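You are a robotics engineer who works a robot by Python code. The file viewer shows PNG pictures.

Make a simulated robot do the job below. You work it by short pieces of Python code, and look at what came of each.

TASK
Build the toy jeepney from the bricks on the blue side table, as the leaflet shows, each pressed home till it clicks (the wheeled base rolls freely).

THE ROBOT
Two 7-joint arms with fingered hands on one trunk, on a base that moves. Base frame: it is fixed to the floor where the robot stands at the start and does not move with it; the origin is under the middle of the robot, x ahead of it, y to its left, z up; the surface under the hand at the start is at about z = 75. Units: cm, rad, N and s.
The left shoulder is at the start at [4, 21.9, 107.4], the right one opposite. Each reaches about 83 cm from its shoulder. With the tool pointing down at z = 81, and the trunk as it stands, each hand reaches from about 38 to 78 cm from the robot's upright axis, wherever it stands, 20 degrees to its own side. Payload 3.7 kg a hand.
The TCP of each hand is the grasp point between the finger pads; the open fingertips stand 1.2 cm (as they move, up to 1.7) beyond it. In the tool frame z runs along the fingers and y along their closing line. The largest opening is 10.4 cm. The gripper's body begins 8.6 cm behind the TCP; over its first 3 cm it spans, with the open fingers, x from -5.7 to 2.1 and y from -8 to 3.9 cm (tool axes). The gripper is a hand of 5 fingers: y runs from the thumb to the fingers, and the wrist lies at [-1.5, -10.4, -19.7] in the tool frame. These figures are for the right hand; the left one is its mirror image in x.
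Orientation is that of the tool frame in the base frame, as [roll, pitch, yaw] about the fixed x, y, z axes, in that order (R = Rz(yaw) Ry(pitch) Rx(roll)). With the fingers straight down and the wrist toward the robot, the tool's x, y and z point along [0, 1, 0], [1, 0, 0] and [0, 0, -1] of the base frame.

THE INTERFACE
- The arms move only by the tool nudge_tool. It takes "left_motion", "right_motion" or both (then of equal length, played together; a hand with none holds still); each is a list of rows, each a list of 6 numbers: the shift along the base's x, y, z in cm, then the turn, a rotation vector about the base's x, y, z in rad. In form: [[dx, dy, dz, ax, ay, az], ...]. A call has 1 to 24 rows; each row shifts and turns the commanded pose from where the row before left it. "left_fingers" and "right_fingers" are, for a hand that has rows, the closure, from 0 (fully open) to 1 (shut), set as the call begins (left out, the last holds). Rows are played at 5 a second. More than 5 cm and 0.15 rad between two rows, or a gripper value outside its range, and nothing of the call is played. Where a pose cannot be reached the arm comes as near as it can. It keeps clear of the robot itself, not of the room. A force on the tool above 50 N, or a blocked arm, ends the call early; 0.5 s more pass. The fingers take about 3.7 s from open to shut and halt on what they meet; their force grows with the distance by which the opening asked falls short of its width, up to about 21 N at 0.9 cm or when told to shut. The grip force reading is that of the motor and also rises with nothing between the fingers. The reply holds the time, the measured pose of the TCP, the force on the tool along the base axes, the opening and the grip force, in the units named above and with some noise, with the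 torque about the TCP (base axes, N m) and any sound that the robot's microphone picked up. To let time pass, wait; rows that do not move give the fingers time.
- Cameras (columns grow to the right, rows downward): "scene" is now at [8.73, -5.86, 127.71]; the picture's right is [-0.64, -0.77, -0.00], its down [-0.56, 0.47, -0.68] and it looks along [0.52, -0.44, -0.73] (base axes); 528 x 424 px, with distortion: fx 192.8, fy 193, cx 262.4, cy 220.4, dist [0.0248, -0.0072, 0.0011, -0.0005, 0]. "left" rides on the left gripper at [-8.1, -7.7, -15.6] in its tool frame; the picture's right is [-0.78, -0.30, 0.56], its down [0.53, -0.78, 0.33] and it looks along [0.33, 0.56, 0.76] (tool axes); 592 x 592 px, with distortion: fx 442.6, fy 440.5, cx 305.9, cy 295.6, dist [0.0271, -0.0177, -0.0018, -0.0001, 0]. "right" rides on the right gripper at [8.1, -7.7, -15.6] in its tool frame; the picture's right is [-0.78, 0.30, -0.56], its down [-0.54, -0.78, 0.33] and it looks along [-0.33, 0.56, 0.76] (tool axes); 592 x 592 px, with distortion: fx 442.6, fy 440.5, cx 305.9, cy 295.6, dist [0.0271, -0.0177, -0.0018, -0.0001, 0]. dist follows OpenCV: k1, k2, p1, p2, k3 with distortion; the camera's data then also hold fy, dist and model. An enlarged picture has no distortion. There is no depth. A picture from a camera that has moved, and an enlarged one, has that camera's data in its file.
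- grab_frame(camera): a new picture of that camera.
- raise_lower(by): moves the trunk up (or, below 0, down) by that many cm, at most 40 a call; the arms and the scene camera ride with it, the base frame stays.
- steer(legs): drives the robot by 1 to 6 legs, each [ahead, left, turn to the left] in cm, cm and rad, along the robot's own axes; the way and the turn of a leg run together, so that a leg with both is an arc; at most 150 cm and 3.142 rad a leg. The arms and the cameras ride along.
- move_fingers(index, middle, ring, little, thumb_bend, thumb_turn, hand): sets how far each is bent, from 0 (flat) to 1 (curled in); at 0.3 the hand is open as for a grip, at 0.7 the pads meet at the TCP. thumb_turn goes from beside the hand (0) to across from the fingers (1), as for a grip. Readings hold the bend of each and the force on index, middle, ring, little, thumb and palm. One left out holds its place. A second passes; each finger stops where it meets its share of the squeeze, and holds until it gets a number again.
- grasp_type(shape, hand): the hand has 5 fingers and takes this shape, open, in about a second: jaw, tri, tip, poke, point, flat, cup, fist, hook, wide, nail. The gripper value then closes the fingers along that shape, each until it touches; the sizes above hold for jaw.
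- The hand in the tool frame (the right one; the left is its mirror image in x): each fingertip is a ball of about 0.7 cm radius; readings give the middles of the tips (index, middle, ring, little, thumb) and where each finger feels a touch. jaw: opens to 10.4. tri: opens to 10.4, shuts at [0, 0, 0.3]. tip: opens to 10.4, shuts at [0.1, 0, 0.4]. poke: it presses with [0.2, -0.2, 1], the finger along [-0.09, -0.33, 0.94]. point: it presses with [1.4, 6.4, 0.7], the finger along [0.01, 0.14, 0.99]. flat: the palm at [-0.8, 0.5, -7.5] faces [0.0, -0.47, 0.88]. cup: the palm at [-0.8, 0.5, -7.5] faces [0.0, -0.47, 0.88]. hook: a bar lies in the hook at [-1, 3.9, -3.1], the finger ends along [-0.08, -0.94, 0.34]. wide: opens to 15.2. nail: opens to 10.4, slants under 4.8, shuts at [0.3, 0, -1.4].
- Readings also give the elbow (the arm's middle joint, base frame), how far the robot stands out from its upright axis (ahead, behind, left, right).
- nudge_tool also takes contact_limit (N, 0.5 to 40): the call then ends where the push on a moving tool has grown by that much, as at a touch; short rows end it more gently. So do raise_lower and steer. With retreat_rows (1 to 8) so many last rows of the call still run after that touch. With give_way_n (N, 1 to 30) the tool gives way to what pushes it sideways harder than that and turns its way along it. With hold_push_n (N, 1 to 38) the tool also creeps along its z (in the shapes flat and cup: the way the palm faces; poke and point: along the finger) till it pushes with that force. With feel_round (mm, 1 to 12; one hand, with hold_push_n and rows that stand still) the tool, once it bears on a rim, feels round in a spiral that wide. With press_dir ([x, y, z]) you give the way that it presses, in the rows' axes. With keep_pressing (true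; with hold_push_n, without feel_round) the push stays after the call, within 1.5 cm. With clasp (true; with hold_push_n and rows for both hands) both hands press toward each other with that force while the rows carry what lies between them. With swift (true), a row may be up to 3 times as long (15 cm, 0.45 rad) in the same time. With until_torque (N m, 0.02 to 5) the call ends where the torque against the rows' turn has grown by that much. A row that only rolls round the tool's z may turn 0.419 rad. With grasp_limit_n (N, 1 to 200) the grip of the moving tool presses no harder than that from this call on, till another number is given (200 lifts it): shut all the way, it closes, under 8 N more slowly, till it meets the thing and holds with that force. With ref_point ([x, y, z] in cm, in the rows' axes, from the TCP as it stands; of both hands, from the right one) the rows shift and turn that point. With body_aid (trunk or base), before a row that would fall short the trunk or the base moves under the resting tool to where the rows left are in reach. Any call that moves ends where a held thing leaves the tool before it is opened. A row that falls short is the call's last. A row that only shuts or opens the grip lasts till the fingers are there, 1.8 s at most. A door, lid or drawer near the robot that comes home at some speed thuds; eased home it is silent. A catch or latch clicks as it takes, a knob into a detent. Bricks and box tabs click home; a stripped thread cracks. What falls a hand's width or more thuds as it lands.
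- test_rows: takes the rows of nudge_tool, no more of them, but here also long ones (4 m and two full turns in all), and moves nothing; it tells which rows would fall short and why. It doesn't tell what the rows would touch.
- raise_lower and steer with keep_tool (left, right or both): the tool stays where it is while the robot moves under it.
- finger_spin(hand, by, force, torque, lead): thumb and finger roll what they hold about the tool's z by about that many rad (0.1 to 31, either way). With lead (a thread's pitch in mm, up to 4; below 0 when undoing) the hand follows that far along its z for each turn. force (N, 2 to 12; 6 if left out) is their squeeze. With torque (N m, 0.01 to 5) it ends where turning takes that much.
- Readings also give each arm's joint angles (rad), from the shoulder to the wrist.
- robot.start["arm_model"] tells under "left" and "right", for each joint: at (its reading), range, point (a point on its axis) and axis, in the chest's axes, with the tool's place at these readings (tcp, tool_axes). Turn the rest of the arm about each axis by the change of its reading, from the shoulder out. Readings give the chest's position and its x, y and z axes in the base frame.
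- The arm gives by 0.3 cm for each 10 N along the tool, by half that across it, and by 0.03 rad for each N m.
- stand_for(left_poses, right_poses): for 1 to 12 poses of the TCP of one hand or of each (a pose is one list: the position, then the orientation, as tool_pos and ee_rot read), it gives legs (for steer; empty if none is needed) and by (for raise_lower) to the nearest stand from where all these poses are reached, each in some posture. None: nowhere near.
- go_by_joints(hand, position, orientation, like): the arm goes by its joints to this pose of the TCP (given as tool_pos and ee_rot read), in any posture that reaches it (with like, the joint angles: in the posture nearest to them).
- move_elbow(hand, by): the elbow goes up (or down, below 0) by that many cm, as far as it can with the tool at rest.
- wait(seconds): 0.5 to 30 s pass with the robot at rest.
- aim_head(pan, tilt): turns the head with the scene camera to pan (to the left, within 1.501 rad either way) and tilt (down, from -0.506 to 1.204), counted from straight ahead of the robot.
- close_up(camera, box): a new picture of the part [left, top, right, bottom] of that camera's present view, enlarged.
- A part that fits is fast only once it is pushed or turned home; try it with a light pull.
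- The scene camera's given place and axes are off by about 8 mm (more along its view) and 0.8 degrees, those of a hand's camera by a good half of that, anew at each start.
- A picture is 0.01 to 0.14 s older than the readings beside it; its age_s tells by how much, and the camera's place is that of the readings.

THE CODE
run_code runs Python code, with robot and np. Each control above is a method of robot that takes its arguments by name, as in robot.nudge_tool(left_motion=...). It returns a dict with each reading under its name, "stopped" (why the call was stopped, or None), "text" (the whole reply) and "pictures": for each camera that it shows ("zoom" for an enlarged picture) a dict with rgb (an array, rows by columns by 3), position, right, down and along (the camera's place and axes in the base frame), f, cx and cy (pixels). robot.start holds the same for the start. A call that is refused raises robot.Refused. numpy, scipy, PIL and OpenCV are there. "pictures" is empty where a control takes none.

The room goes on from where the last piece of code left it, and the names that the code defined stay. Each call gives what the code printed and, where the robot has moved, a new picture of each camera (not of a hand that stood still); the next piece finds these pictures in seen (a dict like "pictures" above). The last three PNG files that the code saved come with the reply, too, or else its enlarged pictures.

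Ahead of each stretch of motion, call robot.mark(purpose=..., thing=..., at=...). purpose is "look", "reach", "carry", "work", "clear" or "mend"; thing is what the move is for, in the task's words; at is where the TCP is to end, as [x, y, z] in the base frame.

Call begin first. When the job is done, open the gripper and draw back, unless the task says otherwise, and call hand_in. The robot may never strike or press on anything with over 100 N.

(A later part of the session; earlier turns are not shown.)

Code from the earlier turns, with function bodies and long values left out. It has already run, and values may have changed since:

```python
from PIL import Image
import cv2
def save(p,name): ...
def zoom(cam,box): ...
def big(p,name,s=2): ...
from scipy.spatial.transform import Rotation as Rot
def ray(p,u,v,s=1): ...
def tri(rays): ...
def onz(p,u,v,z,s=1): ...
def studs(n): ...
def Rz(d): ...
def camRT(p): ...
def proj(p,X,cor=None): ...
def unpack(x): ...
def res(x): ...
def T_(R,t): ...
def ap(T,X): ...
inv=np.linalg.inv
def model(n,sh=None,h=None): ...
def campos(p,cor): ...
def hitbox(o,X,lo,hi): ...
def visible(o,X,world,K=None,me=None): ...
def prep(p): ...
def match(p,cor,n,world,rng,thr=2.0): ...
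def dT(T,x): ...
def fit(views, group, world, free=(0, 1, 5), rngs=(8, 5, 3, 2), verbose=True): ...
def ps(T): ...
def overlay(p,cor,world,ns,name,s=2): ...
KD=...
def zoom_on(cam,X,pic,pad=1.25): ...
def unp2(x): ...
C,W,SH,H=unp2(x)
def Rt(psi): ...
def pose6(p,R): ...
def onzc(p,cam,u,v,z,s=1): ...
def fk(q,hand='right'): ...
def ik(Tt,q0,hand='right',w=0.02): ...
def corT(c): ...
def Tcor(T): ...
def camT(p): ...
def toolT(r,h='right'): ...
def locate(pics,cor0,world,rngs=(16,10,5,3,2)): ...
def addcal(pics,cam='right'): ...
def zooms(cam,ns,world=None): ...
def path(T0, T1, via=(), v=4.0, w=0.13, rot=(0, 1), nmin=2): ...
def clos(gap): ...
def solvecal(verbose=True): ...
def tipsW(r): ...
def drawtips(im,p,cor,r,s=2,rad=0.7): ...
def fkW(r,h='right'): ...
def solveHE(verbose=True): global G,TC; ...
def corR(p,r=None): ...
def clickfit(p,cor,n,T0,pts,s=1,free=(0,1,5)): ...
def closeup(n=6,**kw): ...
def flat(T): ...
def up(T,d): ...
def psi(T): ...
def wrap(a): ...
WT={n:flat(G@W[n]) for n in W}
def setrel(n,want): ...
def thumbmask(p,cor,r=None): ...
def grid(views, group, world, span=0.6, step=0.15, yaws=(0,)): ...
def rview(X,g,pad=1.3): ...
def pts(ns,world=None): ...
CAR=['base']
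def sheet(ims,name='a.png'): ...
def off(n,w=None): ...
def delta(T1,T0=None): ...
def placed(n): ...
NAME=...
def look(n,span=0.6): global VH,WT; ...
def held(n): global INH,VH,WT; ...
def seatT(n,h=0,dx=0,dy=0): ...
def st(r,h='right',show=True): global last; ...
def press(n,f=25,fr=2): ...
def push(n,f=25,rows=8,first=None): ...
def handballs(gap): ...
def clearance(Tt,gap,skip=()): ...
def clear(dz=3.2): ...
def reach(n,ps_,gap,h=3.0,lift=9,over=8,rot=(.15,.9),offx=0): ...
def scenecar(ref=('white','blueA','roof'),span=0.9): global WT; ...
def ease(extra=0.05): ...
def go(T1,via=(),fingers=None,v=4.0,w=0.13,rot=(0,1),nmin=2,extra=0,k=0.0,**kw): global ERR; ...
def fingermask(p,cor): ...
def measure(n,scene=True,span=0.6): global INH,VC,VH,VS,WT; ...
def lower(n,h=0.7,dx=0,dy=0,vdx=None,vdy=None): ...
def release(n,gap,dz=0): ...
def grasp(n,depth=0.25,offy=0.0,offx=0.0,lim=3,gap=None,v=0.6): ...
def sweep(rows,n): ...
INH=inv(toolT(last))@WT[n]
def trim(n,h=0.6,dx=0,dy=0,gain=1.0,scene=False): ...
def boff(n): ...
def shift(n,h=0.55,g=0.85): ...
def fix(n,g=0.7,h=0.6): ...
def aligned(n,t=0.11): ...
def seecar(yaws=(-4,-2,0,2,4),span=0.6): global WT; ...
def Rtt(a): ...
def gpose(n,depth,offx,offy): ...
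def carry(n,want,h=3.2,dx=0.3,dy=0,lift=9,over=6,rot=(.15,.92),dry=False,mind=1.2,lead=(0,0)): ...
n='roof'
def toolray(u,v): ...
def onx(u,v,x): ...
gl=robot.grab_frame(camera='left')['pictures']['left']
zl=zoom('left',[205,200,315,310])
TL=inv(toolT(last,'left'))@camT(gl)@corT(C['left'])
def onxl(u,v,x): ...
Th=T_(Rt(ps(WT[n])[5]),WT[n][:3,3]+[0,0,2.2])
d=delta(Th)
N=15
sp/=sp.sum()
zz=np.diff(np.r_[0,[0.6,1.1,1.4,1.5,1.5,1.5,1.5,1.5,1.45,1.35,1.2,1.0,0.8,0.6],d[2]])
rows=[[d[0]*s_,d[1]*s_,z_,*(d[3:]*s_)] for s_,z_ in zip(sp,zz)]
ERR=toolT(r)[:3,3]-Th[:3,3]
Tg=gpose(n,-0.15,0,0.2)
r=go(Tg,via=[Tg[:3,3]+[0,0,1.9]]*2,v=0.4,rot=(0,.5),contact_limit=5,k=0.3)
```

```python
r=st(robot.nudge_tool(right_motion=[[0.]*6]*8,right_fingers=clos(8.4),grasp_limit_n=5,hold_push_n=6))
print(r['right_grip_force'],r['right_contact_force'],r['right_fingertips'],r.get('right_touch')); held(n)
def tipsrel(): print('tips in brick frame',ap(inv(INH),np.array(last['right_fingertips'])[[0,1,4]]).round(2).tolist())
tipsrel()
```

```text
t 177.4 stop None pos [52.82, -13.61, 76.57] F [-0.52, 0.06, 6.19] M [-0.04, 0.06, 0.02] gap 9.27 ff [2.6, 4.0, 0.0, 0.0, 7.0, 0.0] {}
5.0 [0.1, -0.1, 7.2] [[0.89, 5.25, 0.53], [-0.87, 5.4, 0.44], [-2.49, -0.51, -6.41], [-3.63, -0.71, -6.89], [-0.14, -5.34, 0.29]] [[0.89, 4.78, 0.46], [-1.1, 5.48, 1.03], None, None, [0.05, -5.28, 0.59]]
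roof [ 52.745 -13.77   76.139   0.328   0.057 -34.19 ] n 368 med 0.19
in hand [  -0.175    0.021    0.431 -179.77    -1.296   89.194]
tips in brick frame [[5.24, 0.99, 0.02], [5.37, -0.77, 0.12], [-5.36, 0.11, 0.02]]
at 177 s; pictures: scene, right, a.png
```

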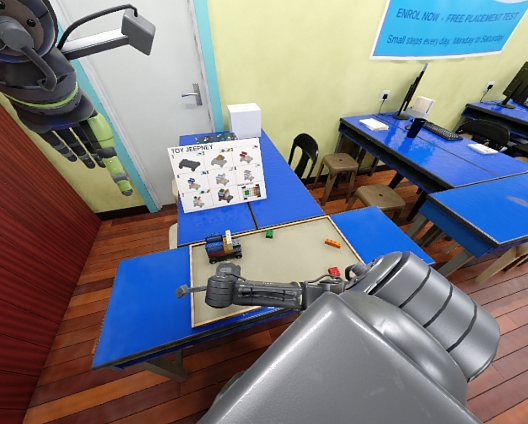

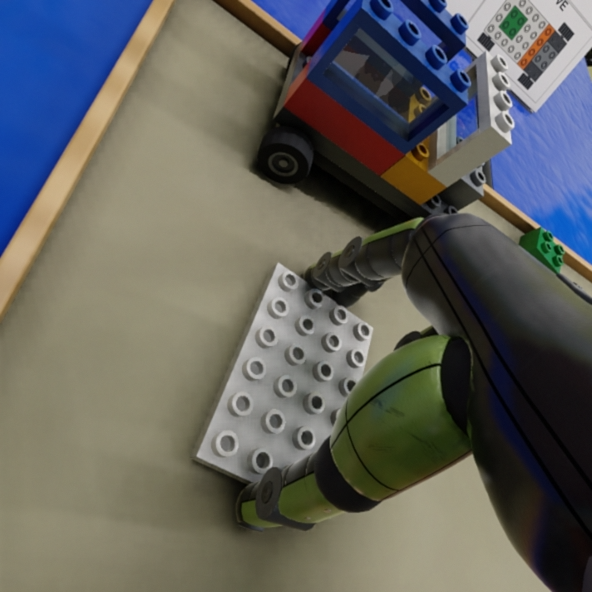

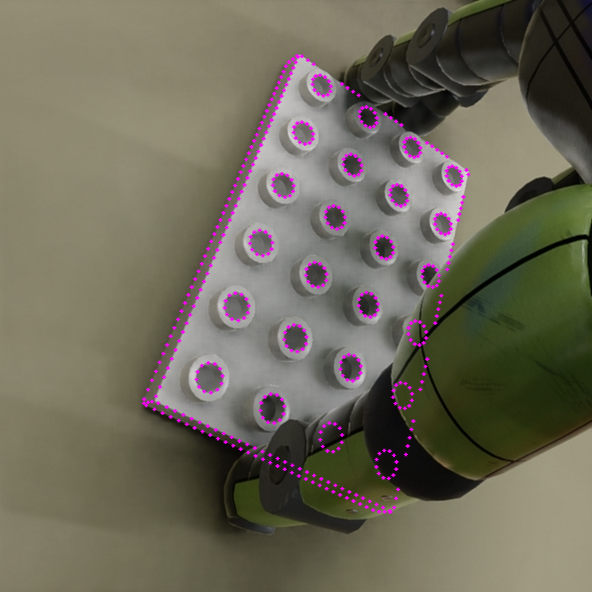

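```python
robot.mark(purpose='carry',thing=NAME[n],at=setrel(n,63)[:3,3].tolist())
r=st(robot.nudge_tool(right_motion=[[0,0,0.2,0,0,0],[0,0,0.25,0,0,0],[0,0,0.3,0,0,0],[0,0,0.35,0,0,0],[0,0,0.35,0,0,0]]))
print(r['right_grip_force'],r['right_fingertips'],r.get('right_touch')); WT[n]=toolT(last)@INH; held(n); tipsrel()
```

```text
t 179.2 stop None pos [52.73, -13.77, 77.9] F [0.3, 0.1, -0.9] M [0.03, -0.01, 0.0] gap 9.01 ff [3.3, 1.0, 0.1, 0.0, 4.4, 0.0] {}
5.4 [[0.79, 5.45, 0.47], [-0.9, 5.14, 0.33], [-2.49, -0.51, -6.41], [-3.63, -0.71, -6.89], [-0.14, -5.34, 0.29]] [[0.82, 4.95, 0.48], [-0.76, 4.73, 0.76], None, None, [-0.14, -4.72, 0.3]]
roof [ 52.705 -13.954  77.357  14.57    1.673 -33.887] n 370 med 0.21
in hand [  -0.166    0.077    0.543 -165.587   -2.512   88.952]
tips in brick frame [[5.38, 0.91, 0.09], [5.03, -0.69, 0.63], [-5.42, 0.13, -0.02]]
at 179 s; pictures: scene, right, a.png
```

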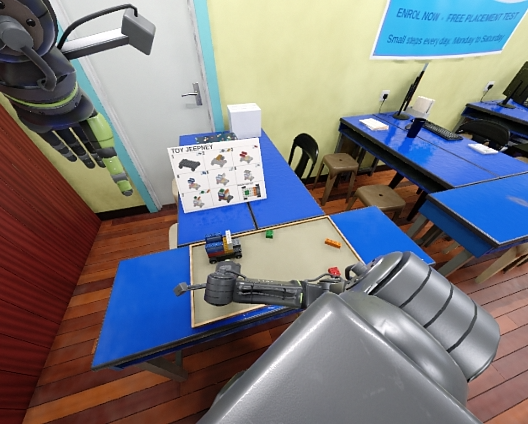

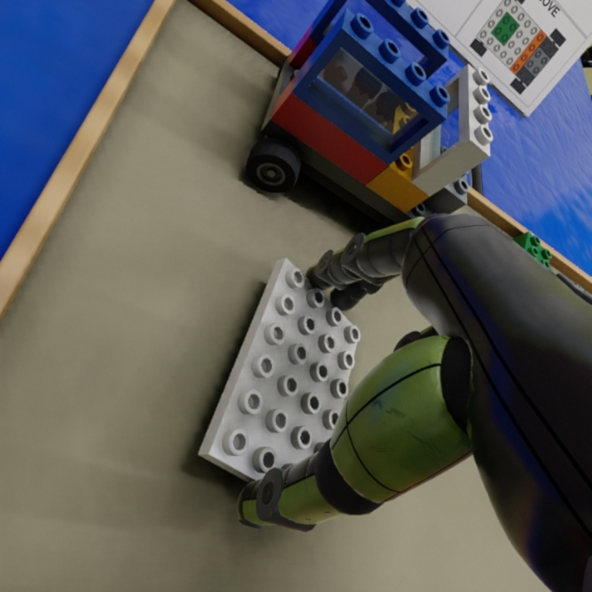

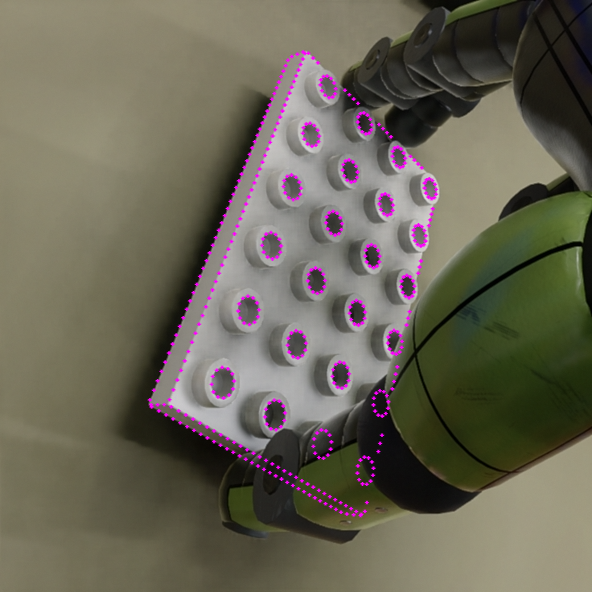

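```python
print(last['right_bend'])
robot.mark(purpose='mend',thing=NAME[n],at=last['right_tool_pos'])
r=st(robot.move_fingers(middle=0.25,hand='right'))
print(r['right_grip_force'],r['right_fingertips'],r.get('right_touch'),r['right_bend']); WT[n]=toolT(last)@INH; held(n); tipsrel()
```

```text
[0.34, 0.35, 1.0, 1.0, 0.37, 0.98]
t 180.1 stop None pos [52.73, -13.77, 77.9] F [0.08, 0.07, -0.27] M [0.0, 0.01, 0.03] gap 9.15 ff [3.9, 0.0, 0.1, 0.0, 4.0, 0.0] {}
4.0 [[0.79, 5.45, 0.47], [-0.89, 5.98, 0.2], [-2.49, -0.51, -6.41], [-3.63, -0.71, -6.89], [-0.11, -5.18, 0.35]] [[0.82, 4.97, 0.45], None, None, None, [-0.1, -4.62, 0.27]] [0.34, 0.3, 1.0, 1.0, 0.37, 0.98]
roof [ 52.75  -14.026  77.482   4.439   0.634 -33.751] n 366 med 0.15
in hand [  -0.2      0.156    0.42  -175.713   -1.588   88.814]
tips in brick frame [[5.31, 0.88, 0.03], [5.8, -0.78, 0.44], [-5.33, 0.19, -0.09]]
at 180 s; pictures: scene, a.png
```

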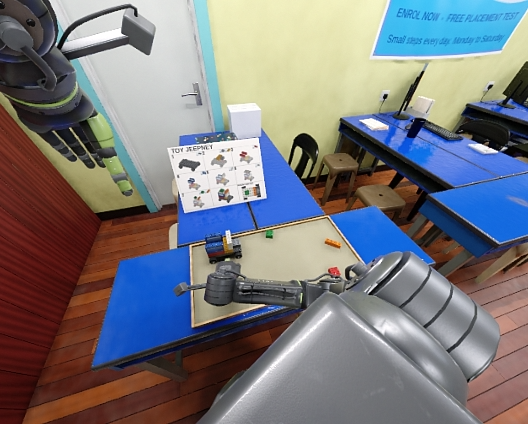

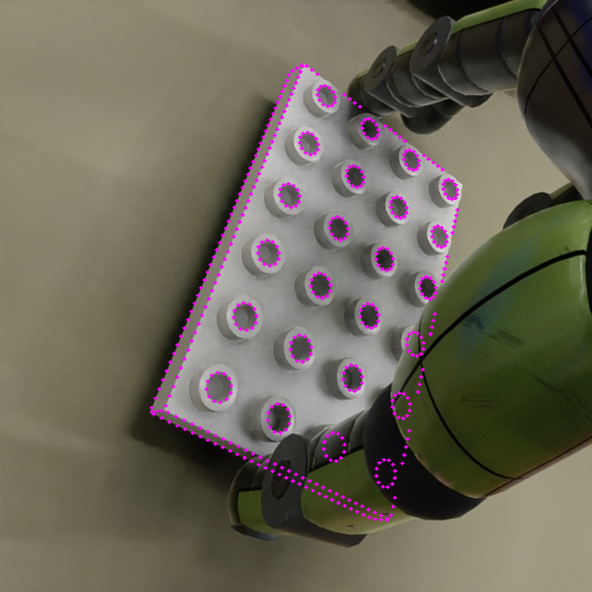

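```python
r=st(robot.wait(seconds=1.5)); print(r['right_fingertips']); WT[n]=toolT(last)@INH; held(n); tipsrel()
V=seecar(yaws=(-1,0,1))
carry(n,63,h=2.0,dx=0,lift=14,over=4,rot=(.1,.9),dry=True)
```

```text
t 181.6 stop None pos [52.73, -13.77, 77.9] F [0.11, 0.11, 0.01] M [-0.01, 0.0, 0.02] gap 9.15 ff [4.1, 0.0, 0.0, 0.0, 4.1, 0.0] {}
[[0.81, 5.49, 0.46], [-0.89, 5.98, 0.2], [-2.49, -0.51, -6.41], [-3.63, -0.71, -6.89], [-0.11, -5.18, 0.35]]
roof [ 52.768 -14.04   77.469   4.393   0.552 -33.728] n 366 med 0.14
in hand [  -0.201    0.179    0.433 -175.759   -1.506   88.79 ]
tips in brick frame [[5.33, 0.9, 0.05], [5.78, -0.78, 0.44], [-5.36, 0.2, -0.07]]
base [ 65.63  -21.441  78.89    0.      0.     63.262] n 562 med 0.41
every row is in reach
right fingertips at the last pose, as now bent (base frame): [[68.0, -14.8, 84.3], [69.7, -15.2, 84.7], [67.6, -21.6, 91.2], [68.4, -22.3, 91.8], [63.8, -24.7, 84.2]] [(6.5, 'base'), (6.5, 'base'), (6.5, 'blueB'), (6.7, 'blueB'), (6.2, 'white'), (5.8, 'blueB'), (5.3, 'blueB'), (5.1, 'blueB'), (5.0, 'blueB'), (4.8, 'blueB'), (4.7, 'blueB'), (4.8, 'blueB'), (4.7, 'blueB'), (4.5, 'blueB'), (4.1, 'white'), (3.6, 'blueA'), (2.7, 'blueA'), (1.9, 'blueA'), (1.6, 'blueA')]
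at 182 s; pictures: scene, a.png
```

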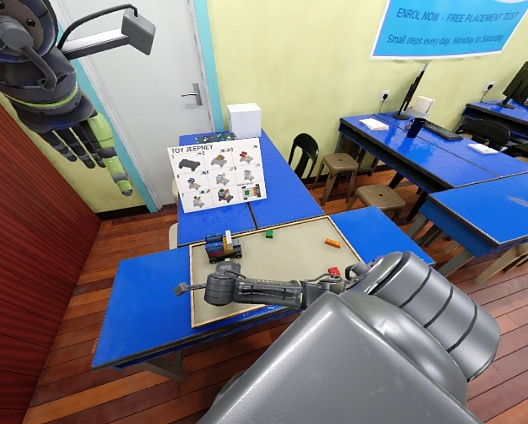

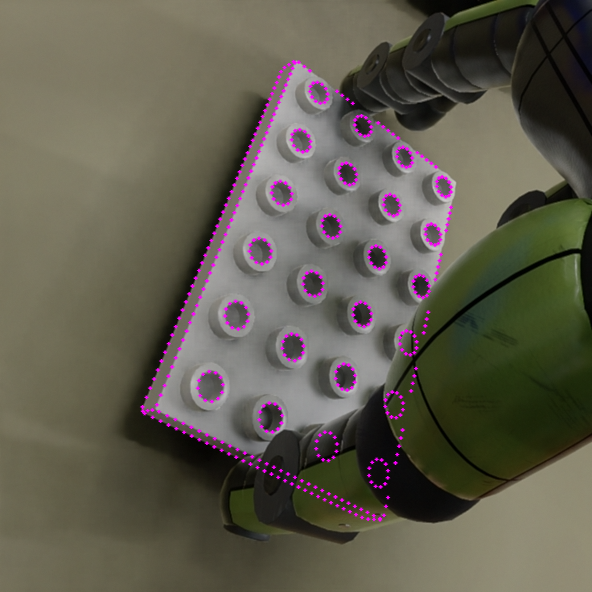

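```python
Tp=setrel(n,63); Th=seatT(n,1.7); p0=toolT(last)[:3,3]; via=[p0+[0,0,12.5],p0+[0,0,12.5],Th[:3,3]+[0,0,3.5]]
print(sweep(path(toolT(last),Th,via,w=0.105,rot=(.05,.92)),n))
robot.mark(purpose='carry',thing=NAME[n],at=Tp[:3,3].tolist())
go(Th,via,w=0.105,rot=(.05,.92)); measure(n); tipsrel()
```

```text
[(6.5, 'base'), (6.5, 'base'), (6.7, 'base'), (6.5, 'white'), (6.2, 'white'), (5.9, 'blueB'), (5.4, 'blueB'), (4.9, 'blueB'), (4.5, 'blueB'), (4.1, 'blueB'), (3.8, 'blueB'), (3.6, 'blueB'), (3.7, 'blueB'), (3.7, 'blueB'), (3.6, 'blueB'), (3.5, 'blueB'), (3.3, 'blueB'), (2.9, 'blueA'), (2.2, 'blueA'), (1.5, 'blueA'), (1.3, 'blueA')]
t 186.4 stop None pos [66.12, -19.99, 87.24] F [-0.5, -0.1, 0.0] M [-0.05, -0.01, 0.03] gap 9.15 ff [4.1, 0.0, 0.1, 0.0, 4.1, 0.0] {}
   rows 21 err [ 0.064  0.082 -0.162] [ 0.001 -0.004 -0.005] q [0.726, 0.791, -0.709, 1.532, 1.367, -1.126, -0.719]
roof [ 66.428 -19.924  86.812   0.091  -0.286  63.061] n 365 med 0.25
base [ 65.741 -21.417  78.8     0.209   0.02   63.21 ] n 585 med 0.22
in hand [  -0.206    0.19     0.451 -175.46    -1.369   88.741]
offset from seat (base axes) [ 0.039  0.089  1.612 -0.119 -0.307 -0.148]
  by head camera [0.082 0.091] car yaw 63.3
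tips in brick frame [[5.32, 0.91, 0.05], [5.77, -0.78, 0.45], [-5.37, 0.21, -0.04]]
at 186 s; pictures: scene, right, a.png
```

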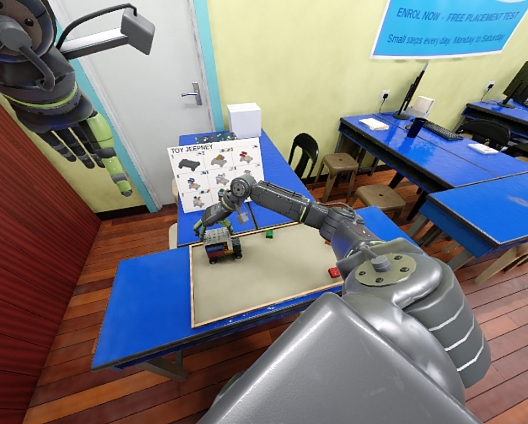

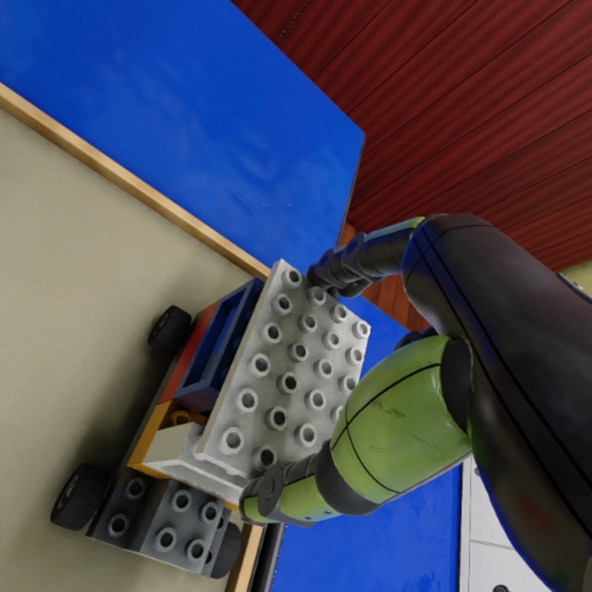

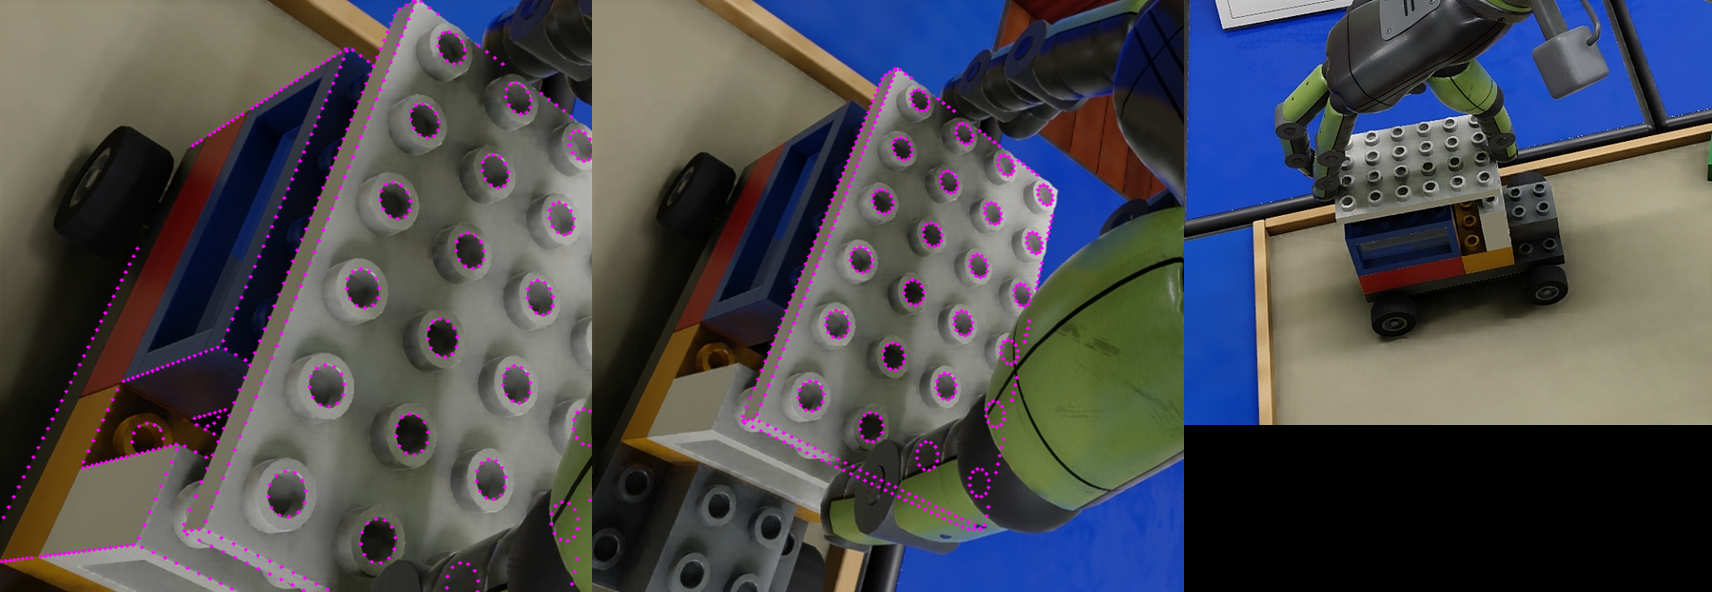

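```python
lower(n,0.66); print(boff(n))
if not aligned(n,0.08): shift(n)
if aligned(n): push(n,4,rows=6,first=fix(n,h=0.5)); print(boff(n)); tipsrel()
```

```text
t 187.3 stop None pos [66.23, -20.03, 86.28] F [0.5, -0.4, 0.2] M [-0.01, 0.0, 0.02] gap 9.15 ff [4.1, 0.0, 0.0, 0.0, 4.2, 0.0] {}
   rows 2 err [ 0.052  0.032 -0.009] [-0.001  0.001 -0.004] q [0.723, 0.777, -0.716, 1.506, 1.358, -1.119, -0.733]
roof [ 66.536 -19.966  85.851   0.186   0.086  62.992] n 366 med 0.23
base [ 65.704 -21.46   78.821   0.172  -0.052  63.118] n 549 med 0.21
in hand [  -0.207    0.19     0.451 -175.488   -1.342   88.724]
offset from seat (base axes) [ 0.115 -0.046  0.628  0.014  0.138 -0.126]
  by head camera [ 0.153 -0.045] car yaw 63.36
[ 0.114 -0.046  0.628]
t 188.0 stop None pos [66.34, -20.08, 86.2] F [-0.1, 0.2, -0.7] M [-0.02, 0.01, 0.0] gap 9.15 ff [3.9, 0.1, 0.0, 0.0, 4.1, 0.0] {}
roof [ 66.649 -20.012  85.766   0.277   0.024  63.533] n 366 med 0.23
base [ 65.926 -21.442  78.854   0.116  -0.052  63.244] n 551 med 0.2
in hand [  -0.209    0.193    0.456 -175.509   -1.338   88.704]
offset from seat (base axes) [0.008 0.012 0.51  0.161 0.077 0.288]
  by head camera [0.031 0.007] car yaw 63.36
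bottom off [0.007 0.014 0.51 ]
t 189.6 stop None pos [66.35, -19.99, 85.82] F [-0.12, 0.11, 2.77] M [0.02, 0.0, -0.01] gap 9.19 ff [4.3, 0.0, 0.1, 0.0, 4.2, 0.1] {}
roof [ 66.639 -19.909  85.61    0.048  -0.105  63.277] n 363 med 0.21
base [ 65.912 -21.309  78.834   0.23   -0.153  63.218] n 532 med 0.24
in hand [  -0.202    0.201    0.23  -175.796   -1.392   88.854]
offset from seat (base axes) [-0.004  0.008  0.372 -0.182  0.048  0.058]
  by head camera [0.032 0.009] car yaw 63.4
[-0.005  0.006  0.372]
tips in brick frame [[5.31, 0.9, -0.17], [5.76, -0.79, 0.23], [-5.37, 0.18, -0.26]]
at 190 s; pictures: scene, right, a.png
```

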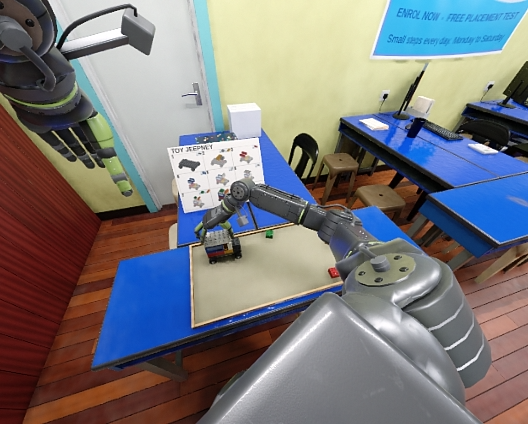

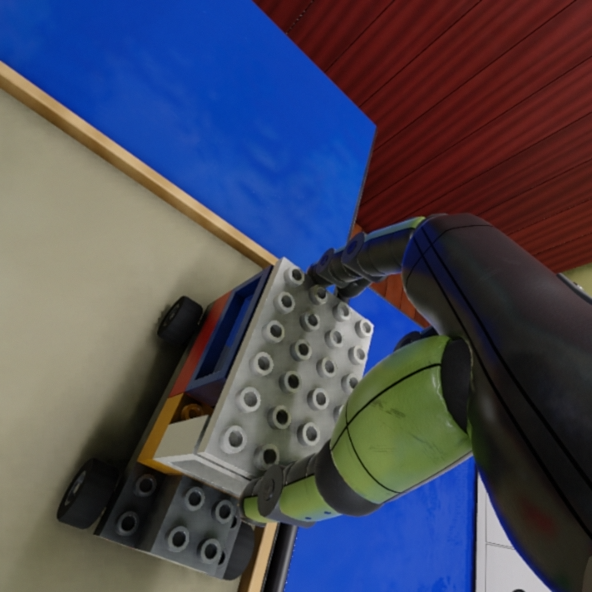

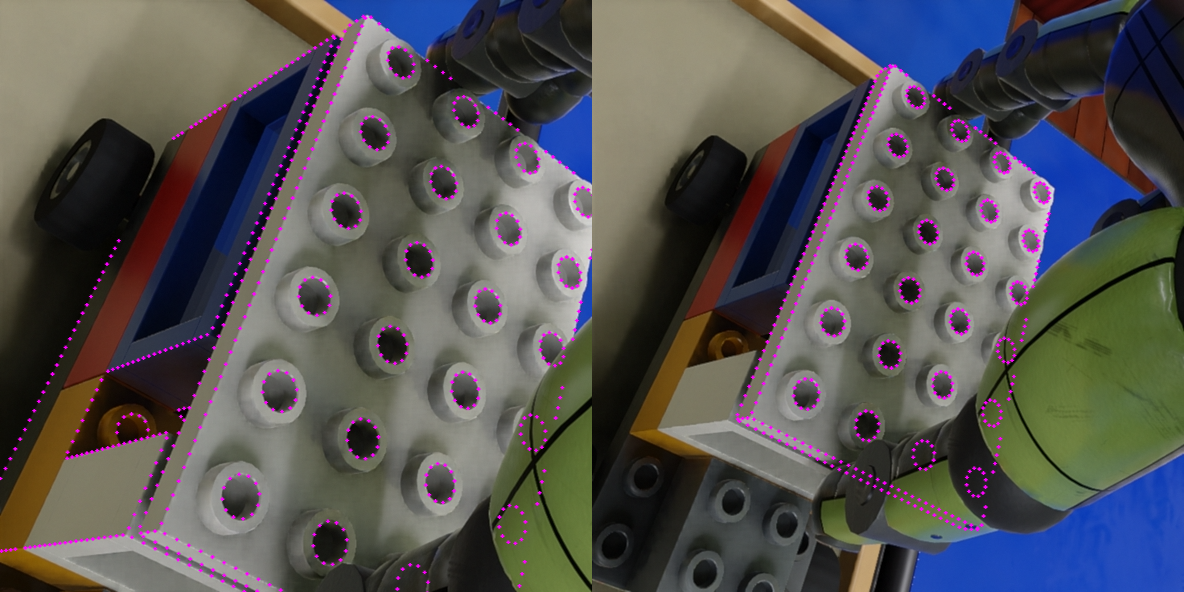

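```python
robot.mark(purpose='clear',thing=NAME[n],at=up(toolT(last),3)[:3,3].tolist())
r=st(robot.move_fingers(index=0.2,middle=0.2,thumb_bend=0.2,hand='right')); print(r['right_fingertips'])
if max(r['right_finger forces'])<0.5:
    Pc=ap(WT['roof'],[0,0,0]); R=Rt(ps(WT['base'])[5]); Tpk=T_(R,Pc-R@[0.2,-0.1,1.0])
    robot.mark(purpose='reach',thing=NAME[n],at=Tpk[:3,3].tolist())
    go(up(Tpk,2.4),via=[toolT(last)[:3,3]+[0,0,3]]*2,v=1.2,rot=(.5,1))
    r=st(robot.grasp_type(shape='poke',hand='right')); print(r['right_fingertips'])
INH=inv(toolT(last))@WT[n]; measure(n); tipsrel()
```

```text
t 190.9 stop None pos [66.17, -20.05, 85.59] F [-0.2, 0.01, 1.01] M [-0.01, 0.02, -0.01] gap 11.7 ff [0.0, 0.1, 0.1, 0.1, 0.0, 0.1] {}
[[0.79, 6.53, -0.01], [-1.1, 6.62, 0.14], [-2.49, -0.51, -6.41], [-3.63, -0.71, -6.89], [-0.29, -6.69, -0.19]]
t 192.6 stop None pos [66.83, -20.04, 89.15] F [-0.8, -0.1, 0.0] M [-0.03, -0.01, -0.02] gap 12.14 ff [0.1, 0.0, 0.0, 0.0, 0.1, 0.0] {}
   rows 6 err [-0.033 -0.13   0.14 ] [-0.    -0.002 -0.   ] q [0.822, 0.745, -0.717, 1.436, 1.417, -1.251, -0.731]
t 194.2 stop None pos [66.83, -20.04, 89.13] F [0.9, 0.5, 0.5] M [-0.01, 0.0, 0.01] gap 0.01 ff [0.0, 0.0, 0.0, 0.0, 0.1, 0.0] {}
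[[0.16, 0.3, 0.41], [-0.97, -0.34, -4.43], [-2.48, -0.77, -5.09], [-3.86, -0.84, -5.65], [1.16, 0.11, -3.89]]
roof [ 66.424 -20.163  85.607  -0.009   0.007  63.265] n 450 med 0.23
base [ 65.674 -21.577  78.859   0.287  -0.01   63.202] n 550 med 0.21
in hand [   0.317   -0.295    3.522 -179.837   -0.04    89.887]
offset from seat (base axes) [ 0.001  0.002  0.348 -0.295  0.017  0.063]
  by head camera [ 0.015 -0.008] car yaw 63.32
tips in brick frame [[0.59, -0.15, 3.11], [-0.05, -1.26, 7.96], [0.4, 0.86, 7.41]]
at 194 s; pictures: scene, right, a.png
```

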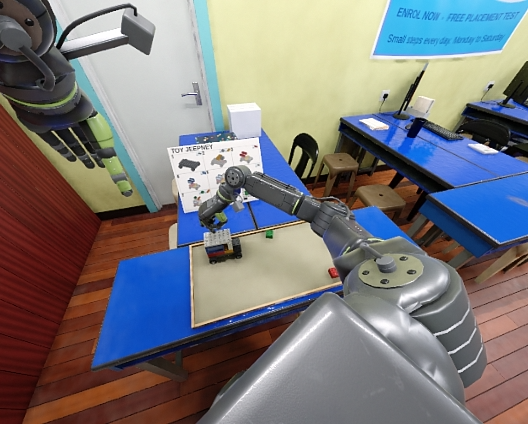

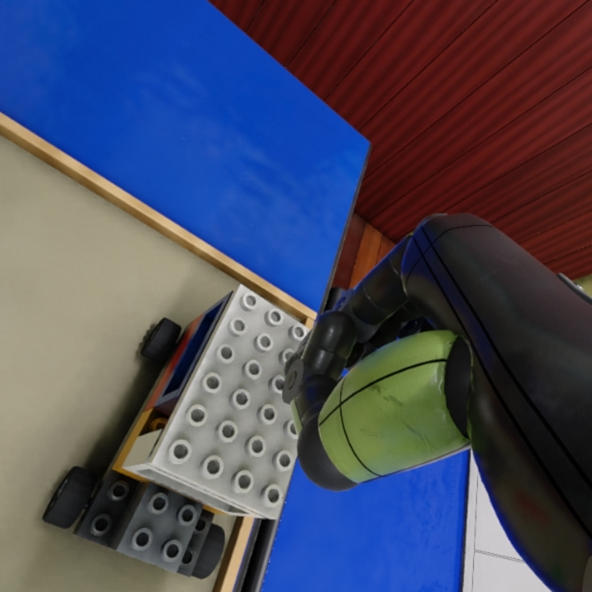

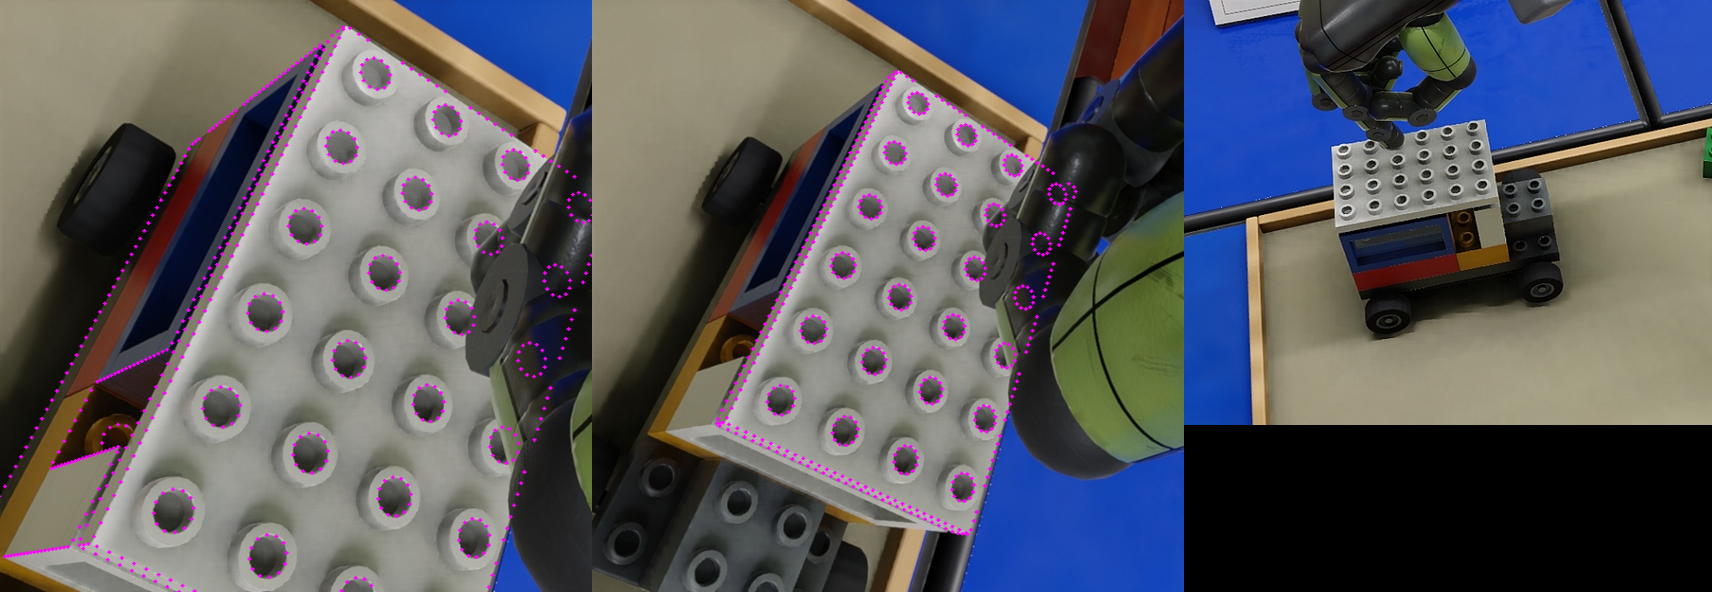

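```python
tip=ap(toolT(last),last['right_fingertips'][0]); goal=ap(WT[n],[-0.12,0.08,0.7]); T1=toolT(last); T1[:3,3]+=goal-tip
robot.mark(purpose='work',thing=NAME[n],at=up(T1,-0.35)[:3,3].tolist())
go(T1,via=[T1[:3,3]+[0,0,1.8]]*2,v=0.6,contact_limit=3,k=0.3)
r=st(robot.nudge_tool(right_motion=[[0.]*6]*10,hold_push_n=30,press_dir=[0,0,-1])); print(r['right_contact_force'],r['right_fingertips'][0],r.get('right_touch'))
def measure_free(n,span=1.0):
    global WT,INH
    g=robot.grab_frame(camera='right')['pictures']['right']; V=[rview(pts(CAR+[n]),g,1.25)]; fingermask(*V[0])
    WT=grid(V,CAR+[n],WT,span,0.15,yaws=(-2,0,2)); WT=fit(V,CAR+[n],WT,rngs=(8,5),verbose=False)
    WT=fit(V,[n],WT,free=(2,),rngs=(12,8),verbose=False)
    INH=inv(toolT(last))@WT[n]; measure(n)
measure_free(n); tipsrel()
```

```text
t 195.9 stop None pos [66.43, -20.52, 86.85] F [0.4, 0.0, 1.4] M [0.0, -0.01, 0.02] gap 0.01 ff [1.2, 0.1, 0.0, 0.0, 0.0, 0.0] {}
   rows 7 err [0.125 0.053 0.133] [0.003 0.001 0.   ] q [0.773, 0.75, -0.714, 1.419, 1.419, -1.213, -0.775]
t 198.4 stop None pos [66.55, -20.25, 86.38] F [0.04, -0.14, 23.78] M [0.1, 0.14, -0.03] gap 0.01 ff [30.8, 0.0, 0.0, 0.0, 0.1, 0.1] {}
[-2.1, 0.6, 30.1] [0.33, -0.21, 0.22] [[0.39, 0.12, 0.91], None, None, None, None]
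roof [ 66.877 -18.903  85.485   0.155  -0.135  63.248] n 287 med 0.24
base [ 66.152 -20.292  79.089   0.378  -0.524  63.381] n 273 med 0.24
in hand [   0.325    1.333    0.916 -179.384   -0.871   89.847]
offset from seat (base axes) [ 0.025  0.017 -0.019 -0.224  0.388 -0.135]
  by head camera [0.061 0.009] car yaw 63.57
tips in brick frame [[-1.55, 0.02, 0.67], [-1.8, -1.14, 5.55], [-1.74, 0.33, 5.03]]
at 201 s; pictures: scene, right, a.png
```

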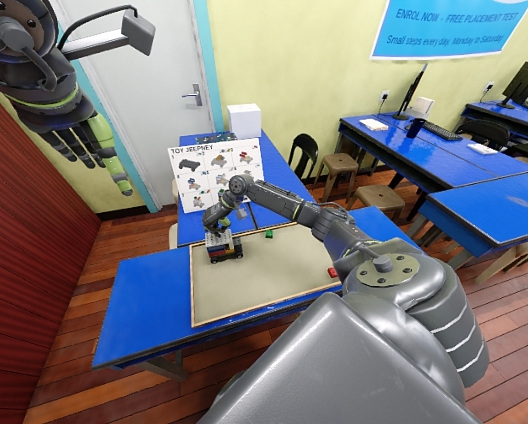

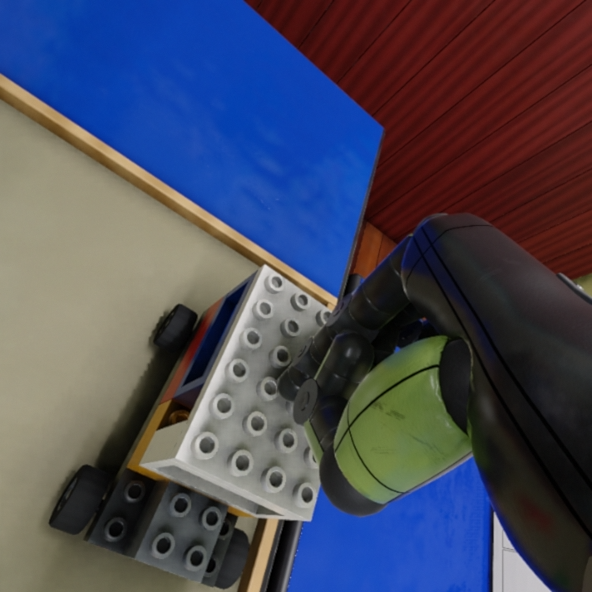

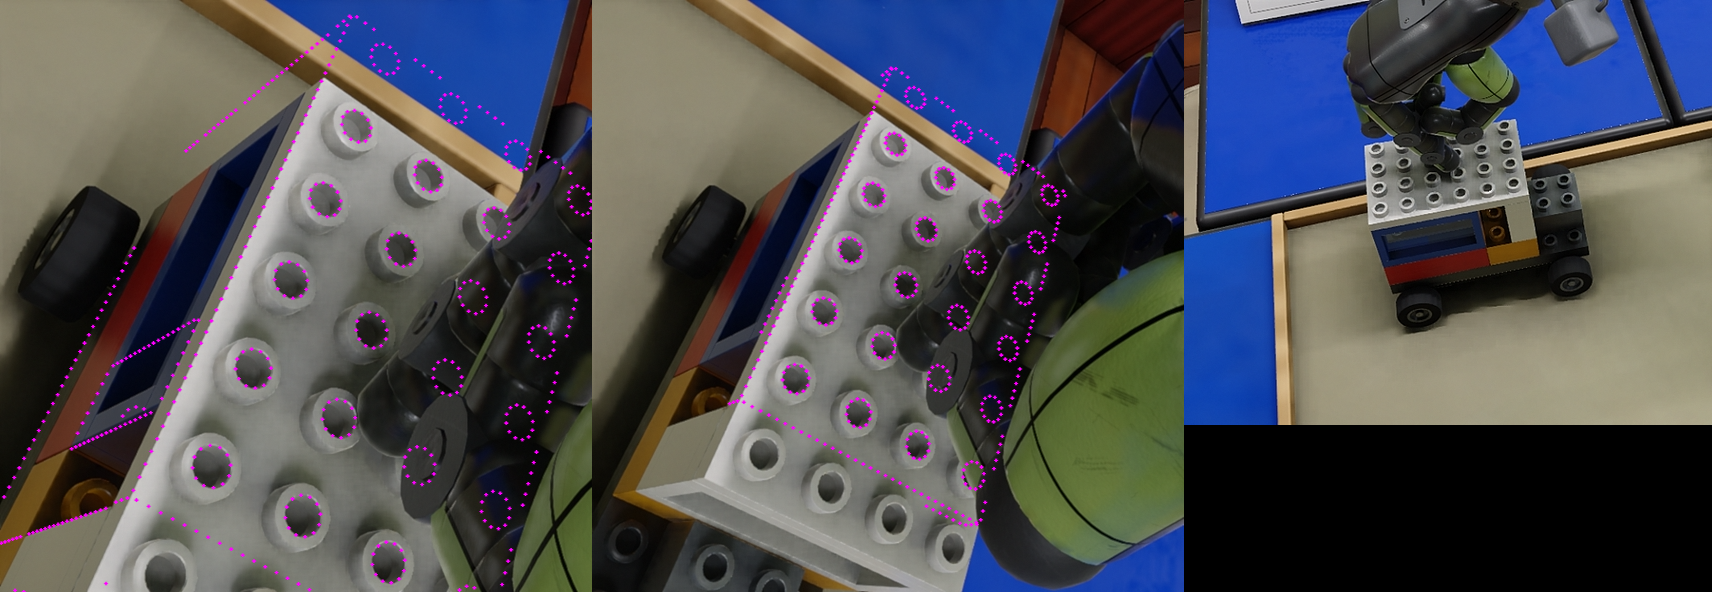

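```python
D=T_(np.eye(3),-1.6*WT['base'][:3,0]+[0,0,-0.2])
for k in CAR+[n]: WT[k]=D@WT[k]
WT[n]=up(WT[n],0.2); INH=inv(toolT(last))@WT[n]; measure(n,span=0.3); tipsrel()
g=robot.grab_frame(camera='right')['pictures']['right']; big(zoom('right',[110,330,330,550]),'b.png',1)
```

```text
roof [ 66.167 -20.323  85.474   0.028  -0.342  63.321] n 390 med 0.26
base [ 65.432 -21.72   79.089   0.273  -0.199  63.236] n 481 med 0.2
in hand [   0.316   -0.254    0.9   -179.51    -0.664   89.776]
offset from seat (base axes) [ 0.001  0.003 -0.02  -0.245 -0.143  0.086]
  by head camera [ 0.016 -0.002] car yaw 63.47
tips in brick frame [[0.04, 0.02, 0.68], [-0.2, -1.15, 5.56], [-0.13, 0.33, 5.04]]
at 201 s; pictures: a.png, b.png
```

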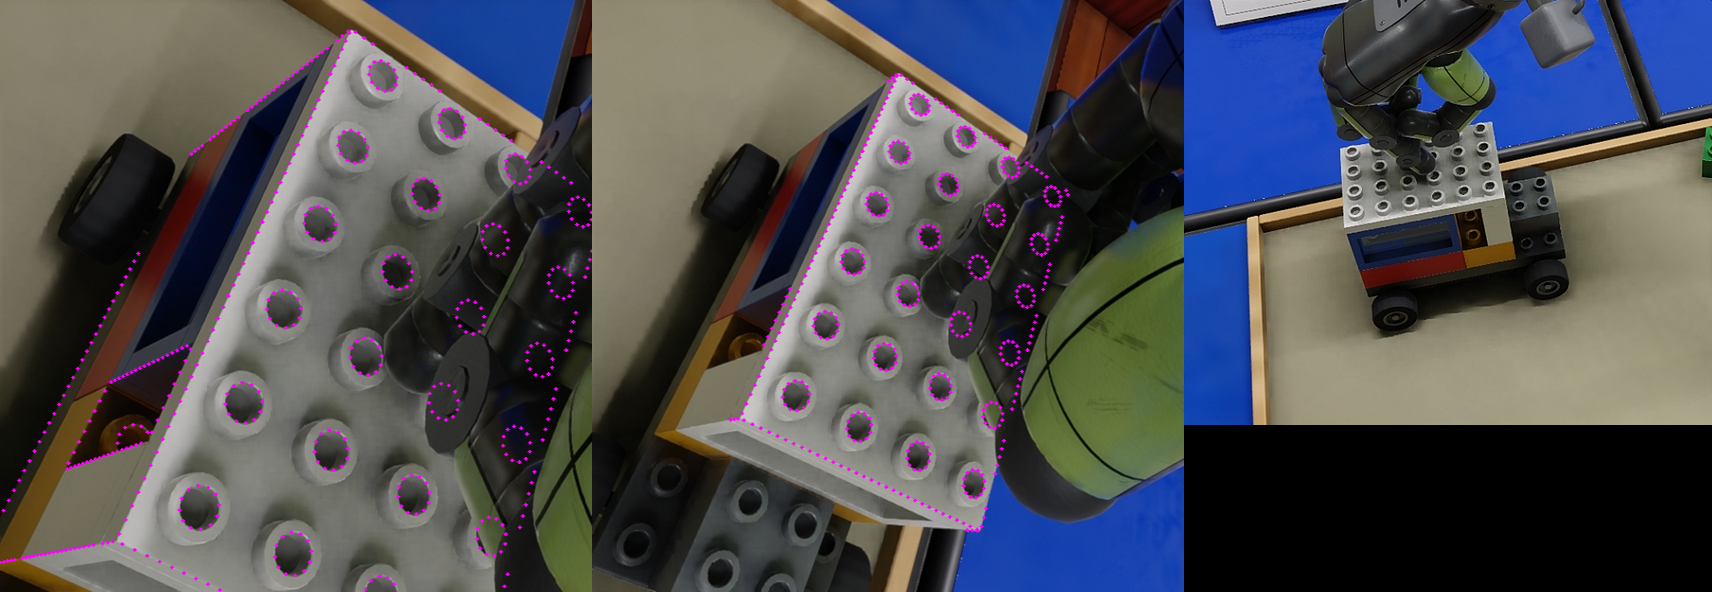

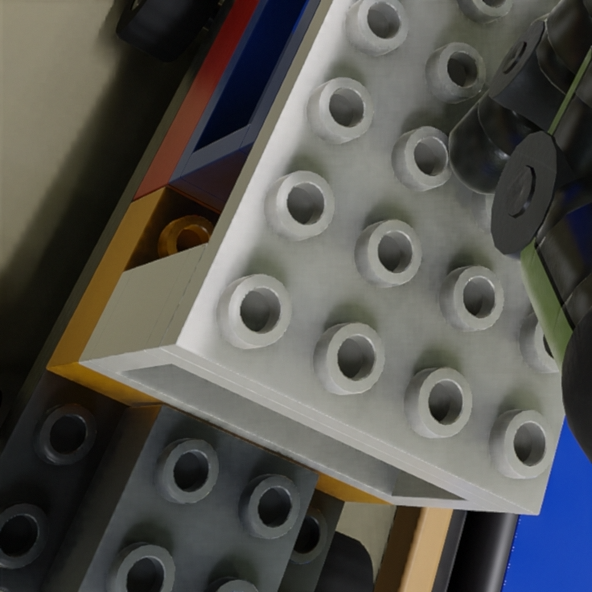

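```python
r=st(robot.wait(seconds=0.5)); print(r['right_contact_force'],r['text'][-200:])
Image.new('RGB',(8,8)).save('a.png')
```

```text
t 201.2 stop None pos [66.67, -20.29, 86.32] F [-0.91, 0.36, 28.05] M [0.11, 0.1, -0.01] gap 0.01 ff [29.0, 0.1, 0.0, 0.0, 0.1, 0.0] {}
[-0.3, 1.1, 27.8] 3.19, 3.1, -0.004]
stands out: [60.0, 31.6, 29.9, 49.8]
chest position: [13.05, 2.91, 120.3]
chest axes: [[1.0, -0.002, 0.0008], [0.002, 1.0, 0.0], [-0.0008, 0.0, 1.0]]
head pan, tilt: [-0.698, 0.817]
at 201 s; pictures: scene, a.png
```

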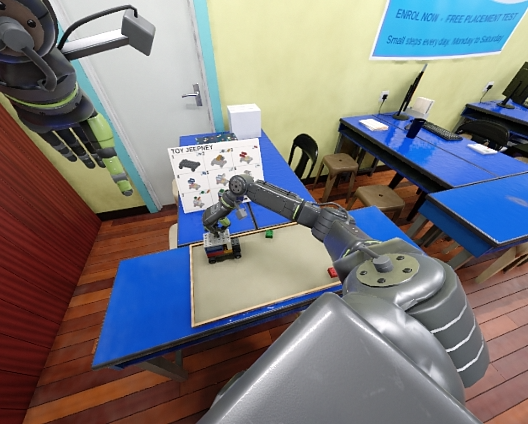

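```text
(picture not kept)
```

```python
r=st(robot.nudge_tool(right_motion=[[0.]*6]*7,hold_push_n=38,press_dir=[0,0,-1])); print(r['right_contact_force'],r['right_fingertips'][0])
g=robot.grab_frame(camera='right'); print(g['text'],g.keys())
INH=inv(toolT(last))@up(WT[n],-0.15); measure(n,span=0.45); tipsrel()
```

```text
t 203.3 stop None pos [66.69, -20.3, 85.73] F [-0.8, 0.34, 34.65] M [-0.29, 0.38, 0.06] gap 0.01 ff [29.7, 0.0, 0.1, 0.1, 0.0, 0.0] {}
[1.0, 0.1, 31.7] [0.44, -0.91, -0.29]
taken dict_keys(['stopped', 'text', 'taken', 'pictures'])
roof [ 66.229 -19.97   85.462   0.148  -0.446  63.047] n 297 med 0.25
base [ 65.524 -21.316  79.068   0.27   -1.021  63.245] n 266 med 0.32
in hand [   0.564    0.08     0.263 -179.22    -0.388   89.881]
offset from seat (base axes) [ 0.033  0.007 -0.034 -0.125  0.574 -0.2  ]
  by head camera [ 0.052 -0.016] car yaw 64.07
tips in brick frame [[-0.99, -0.11, 0.55], [-0.5, -1.38, 4.93], [-0.39, 0.09, 4.33]]
at 204 s; pictures: scene, right, a.png
```

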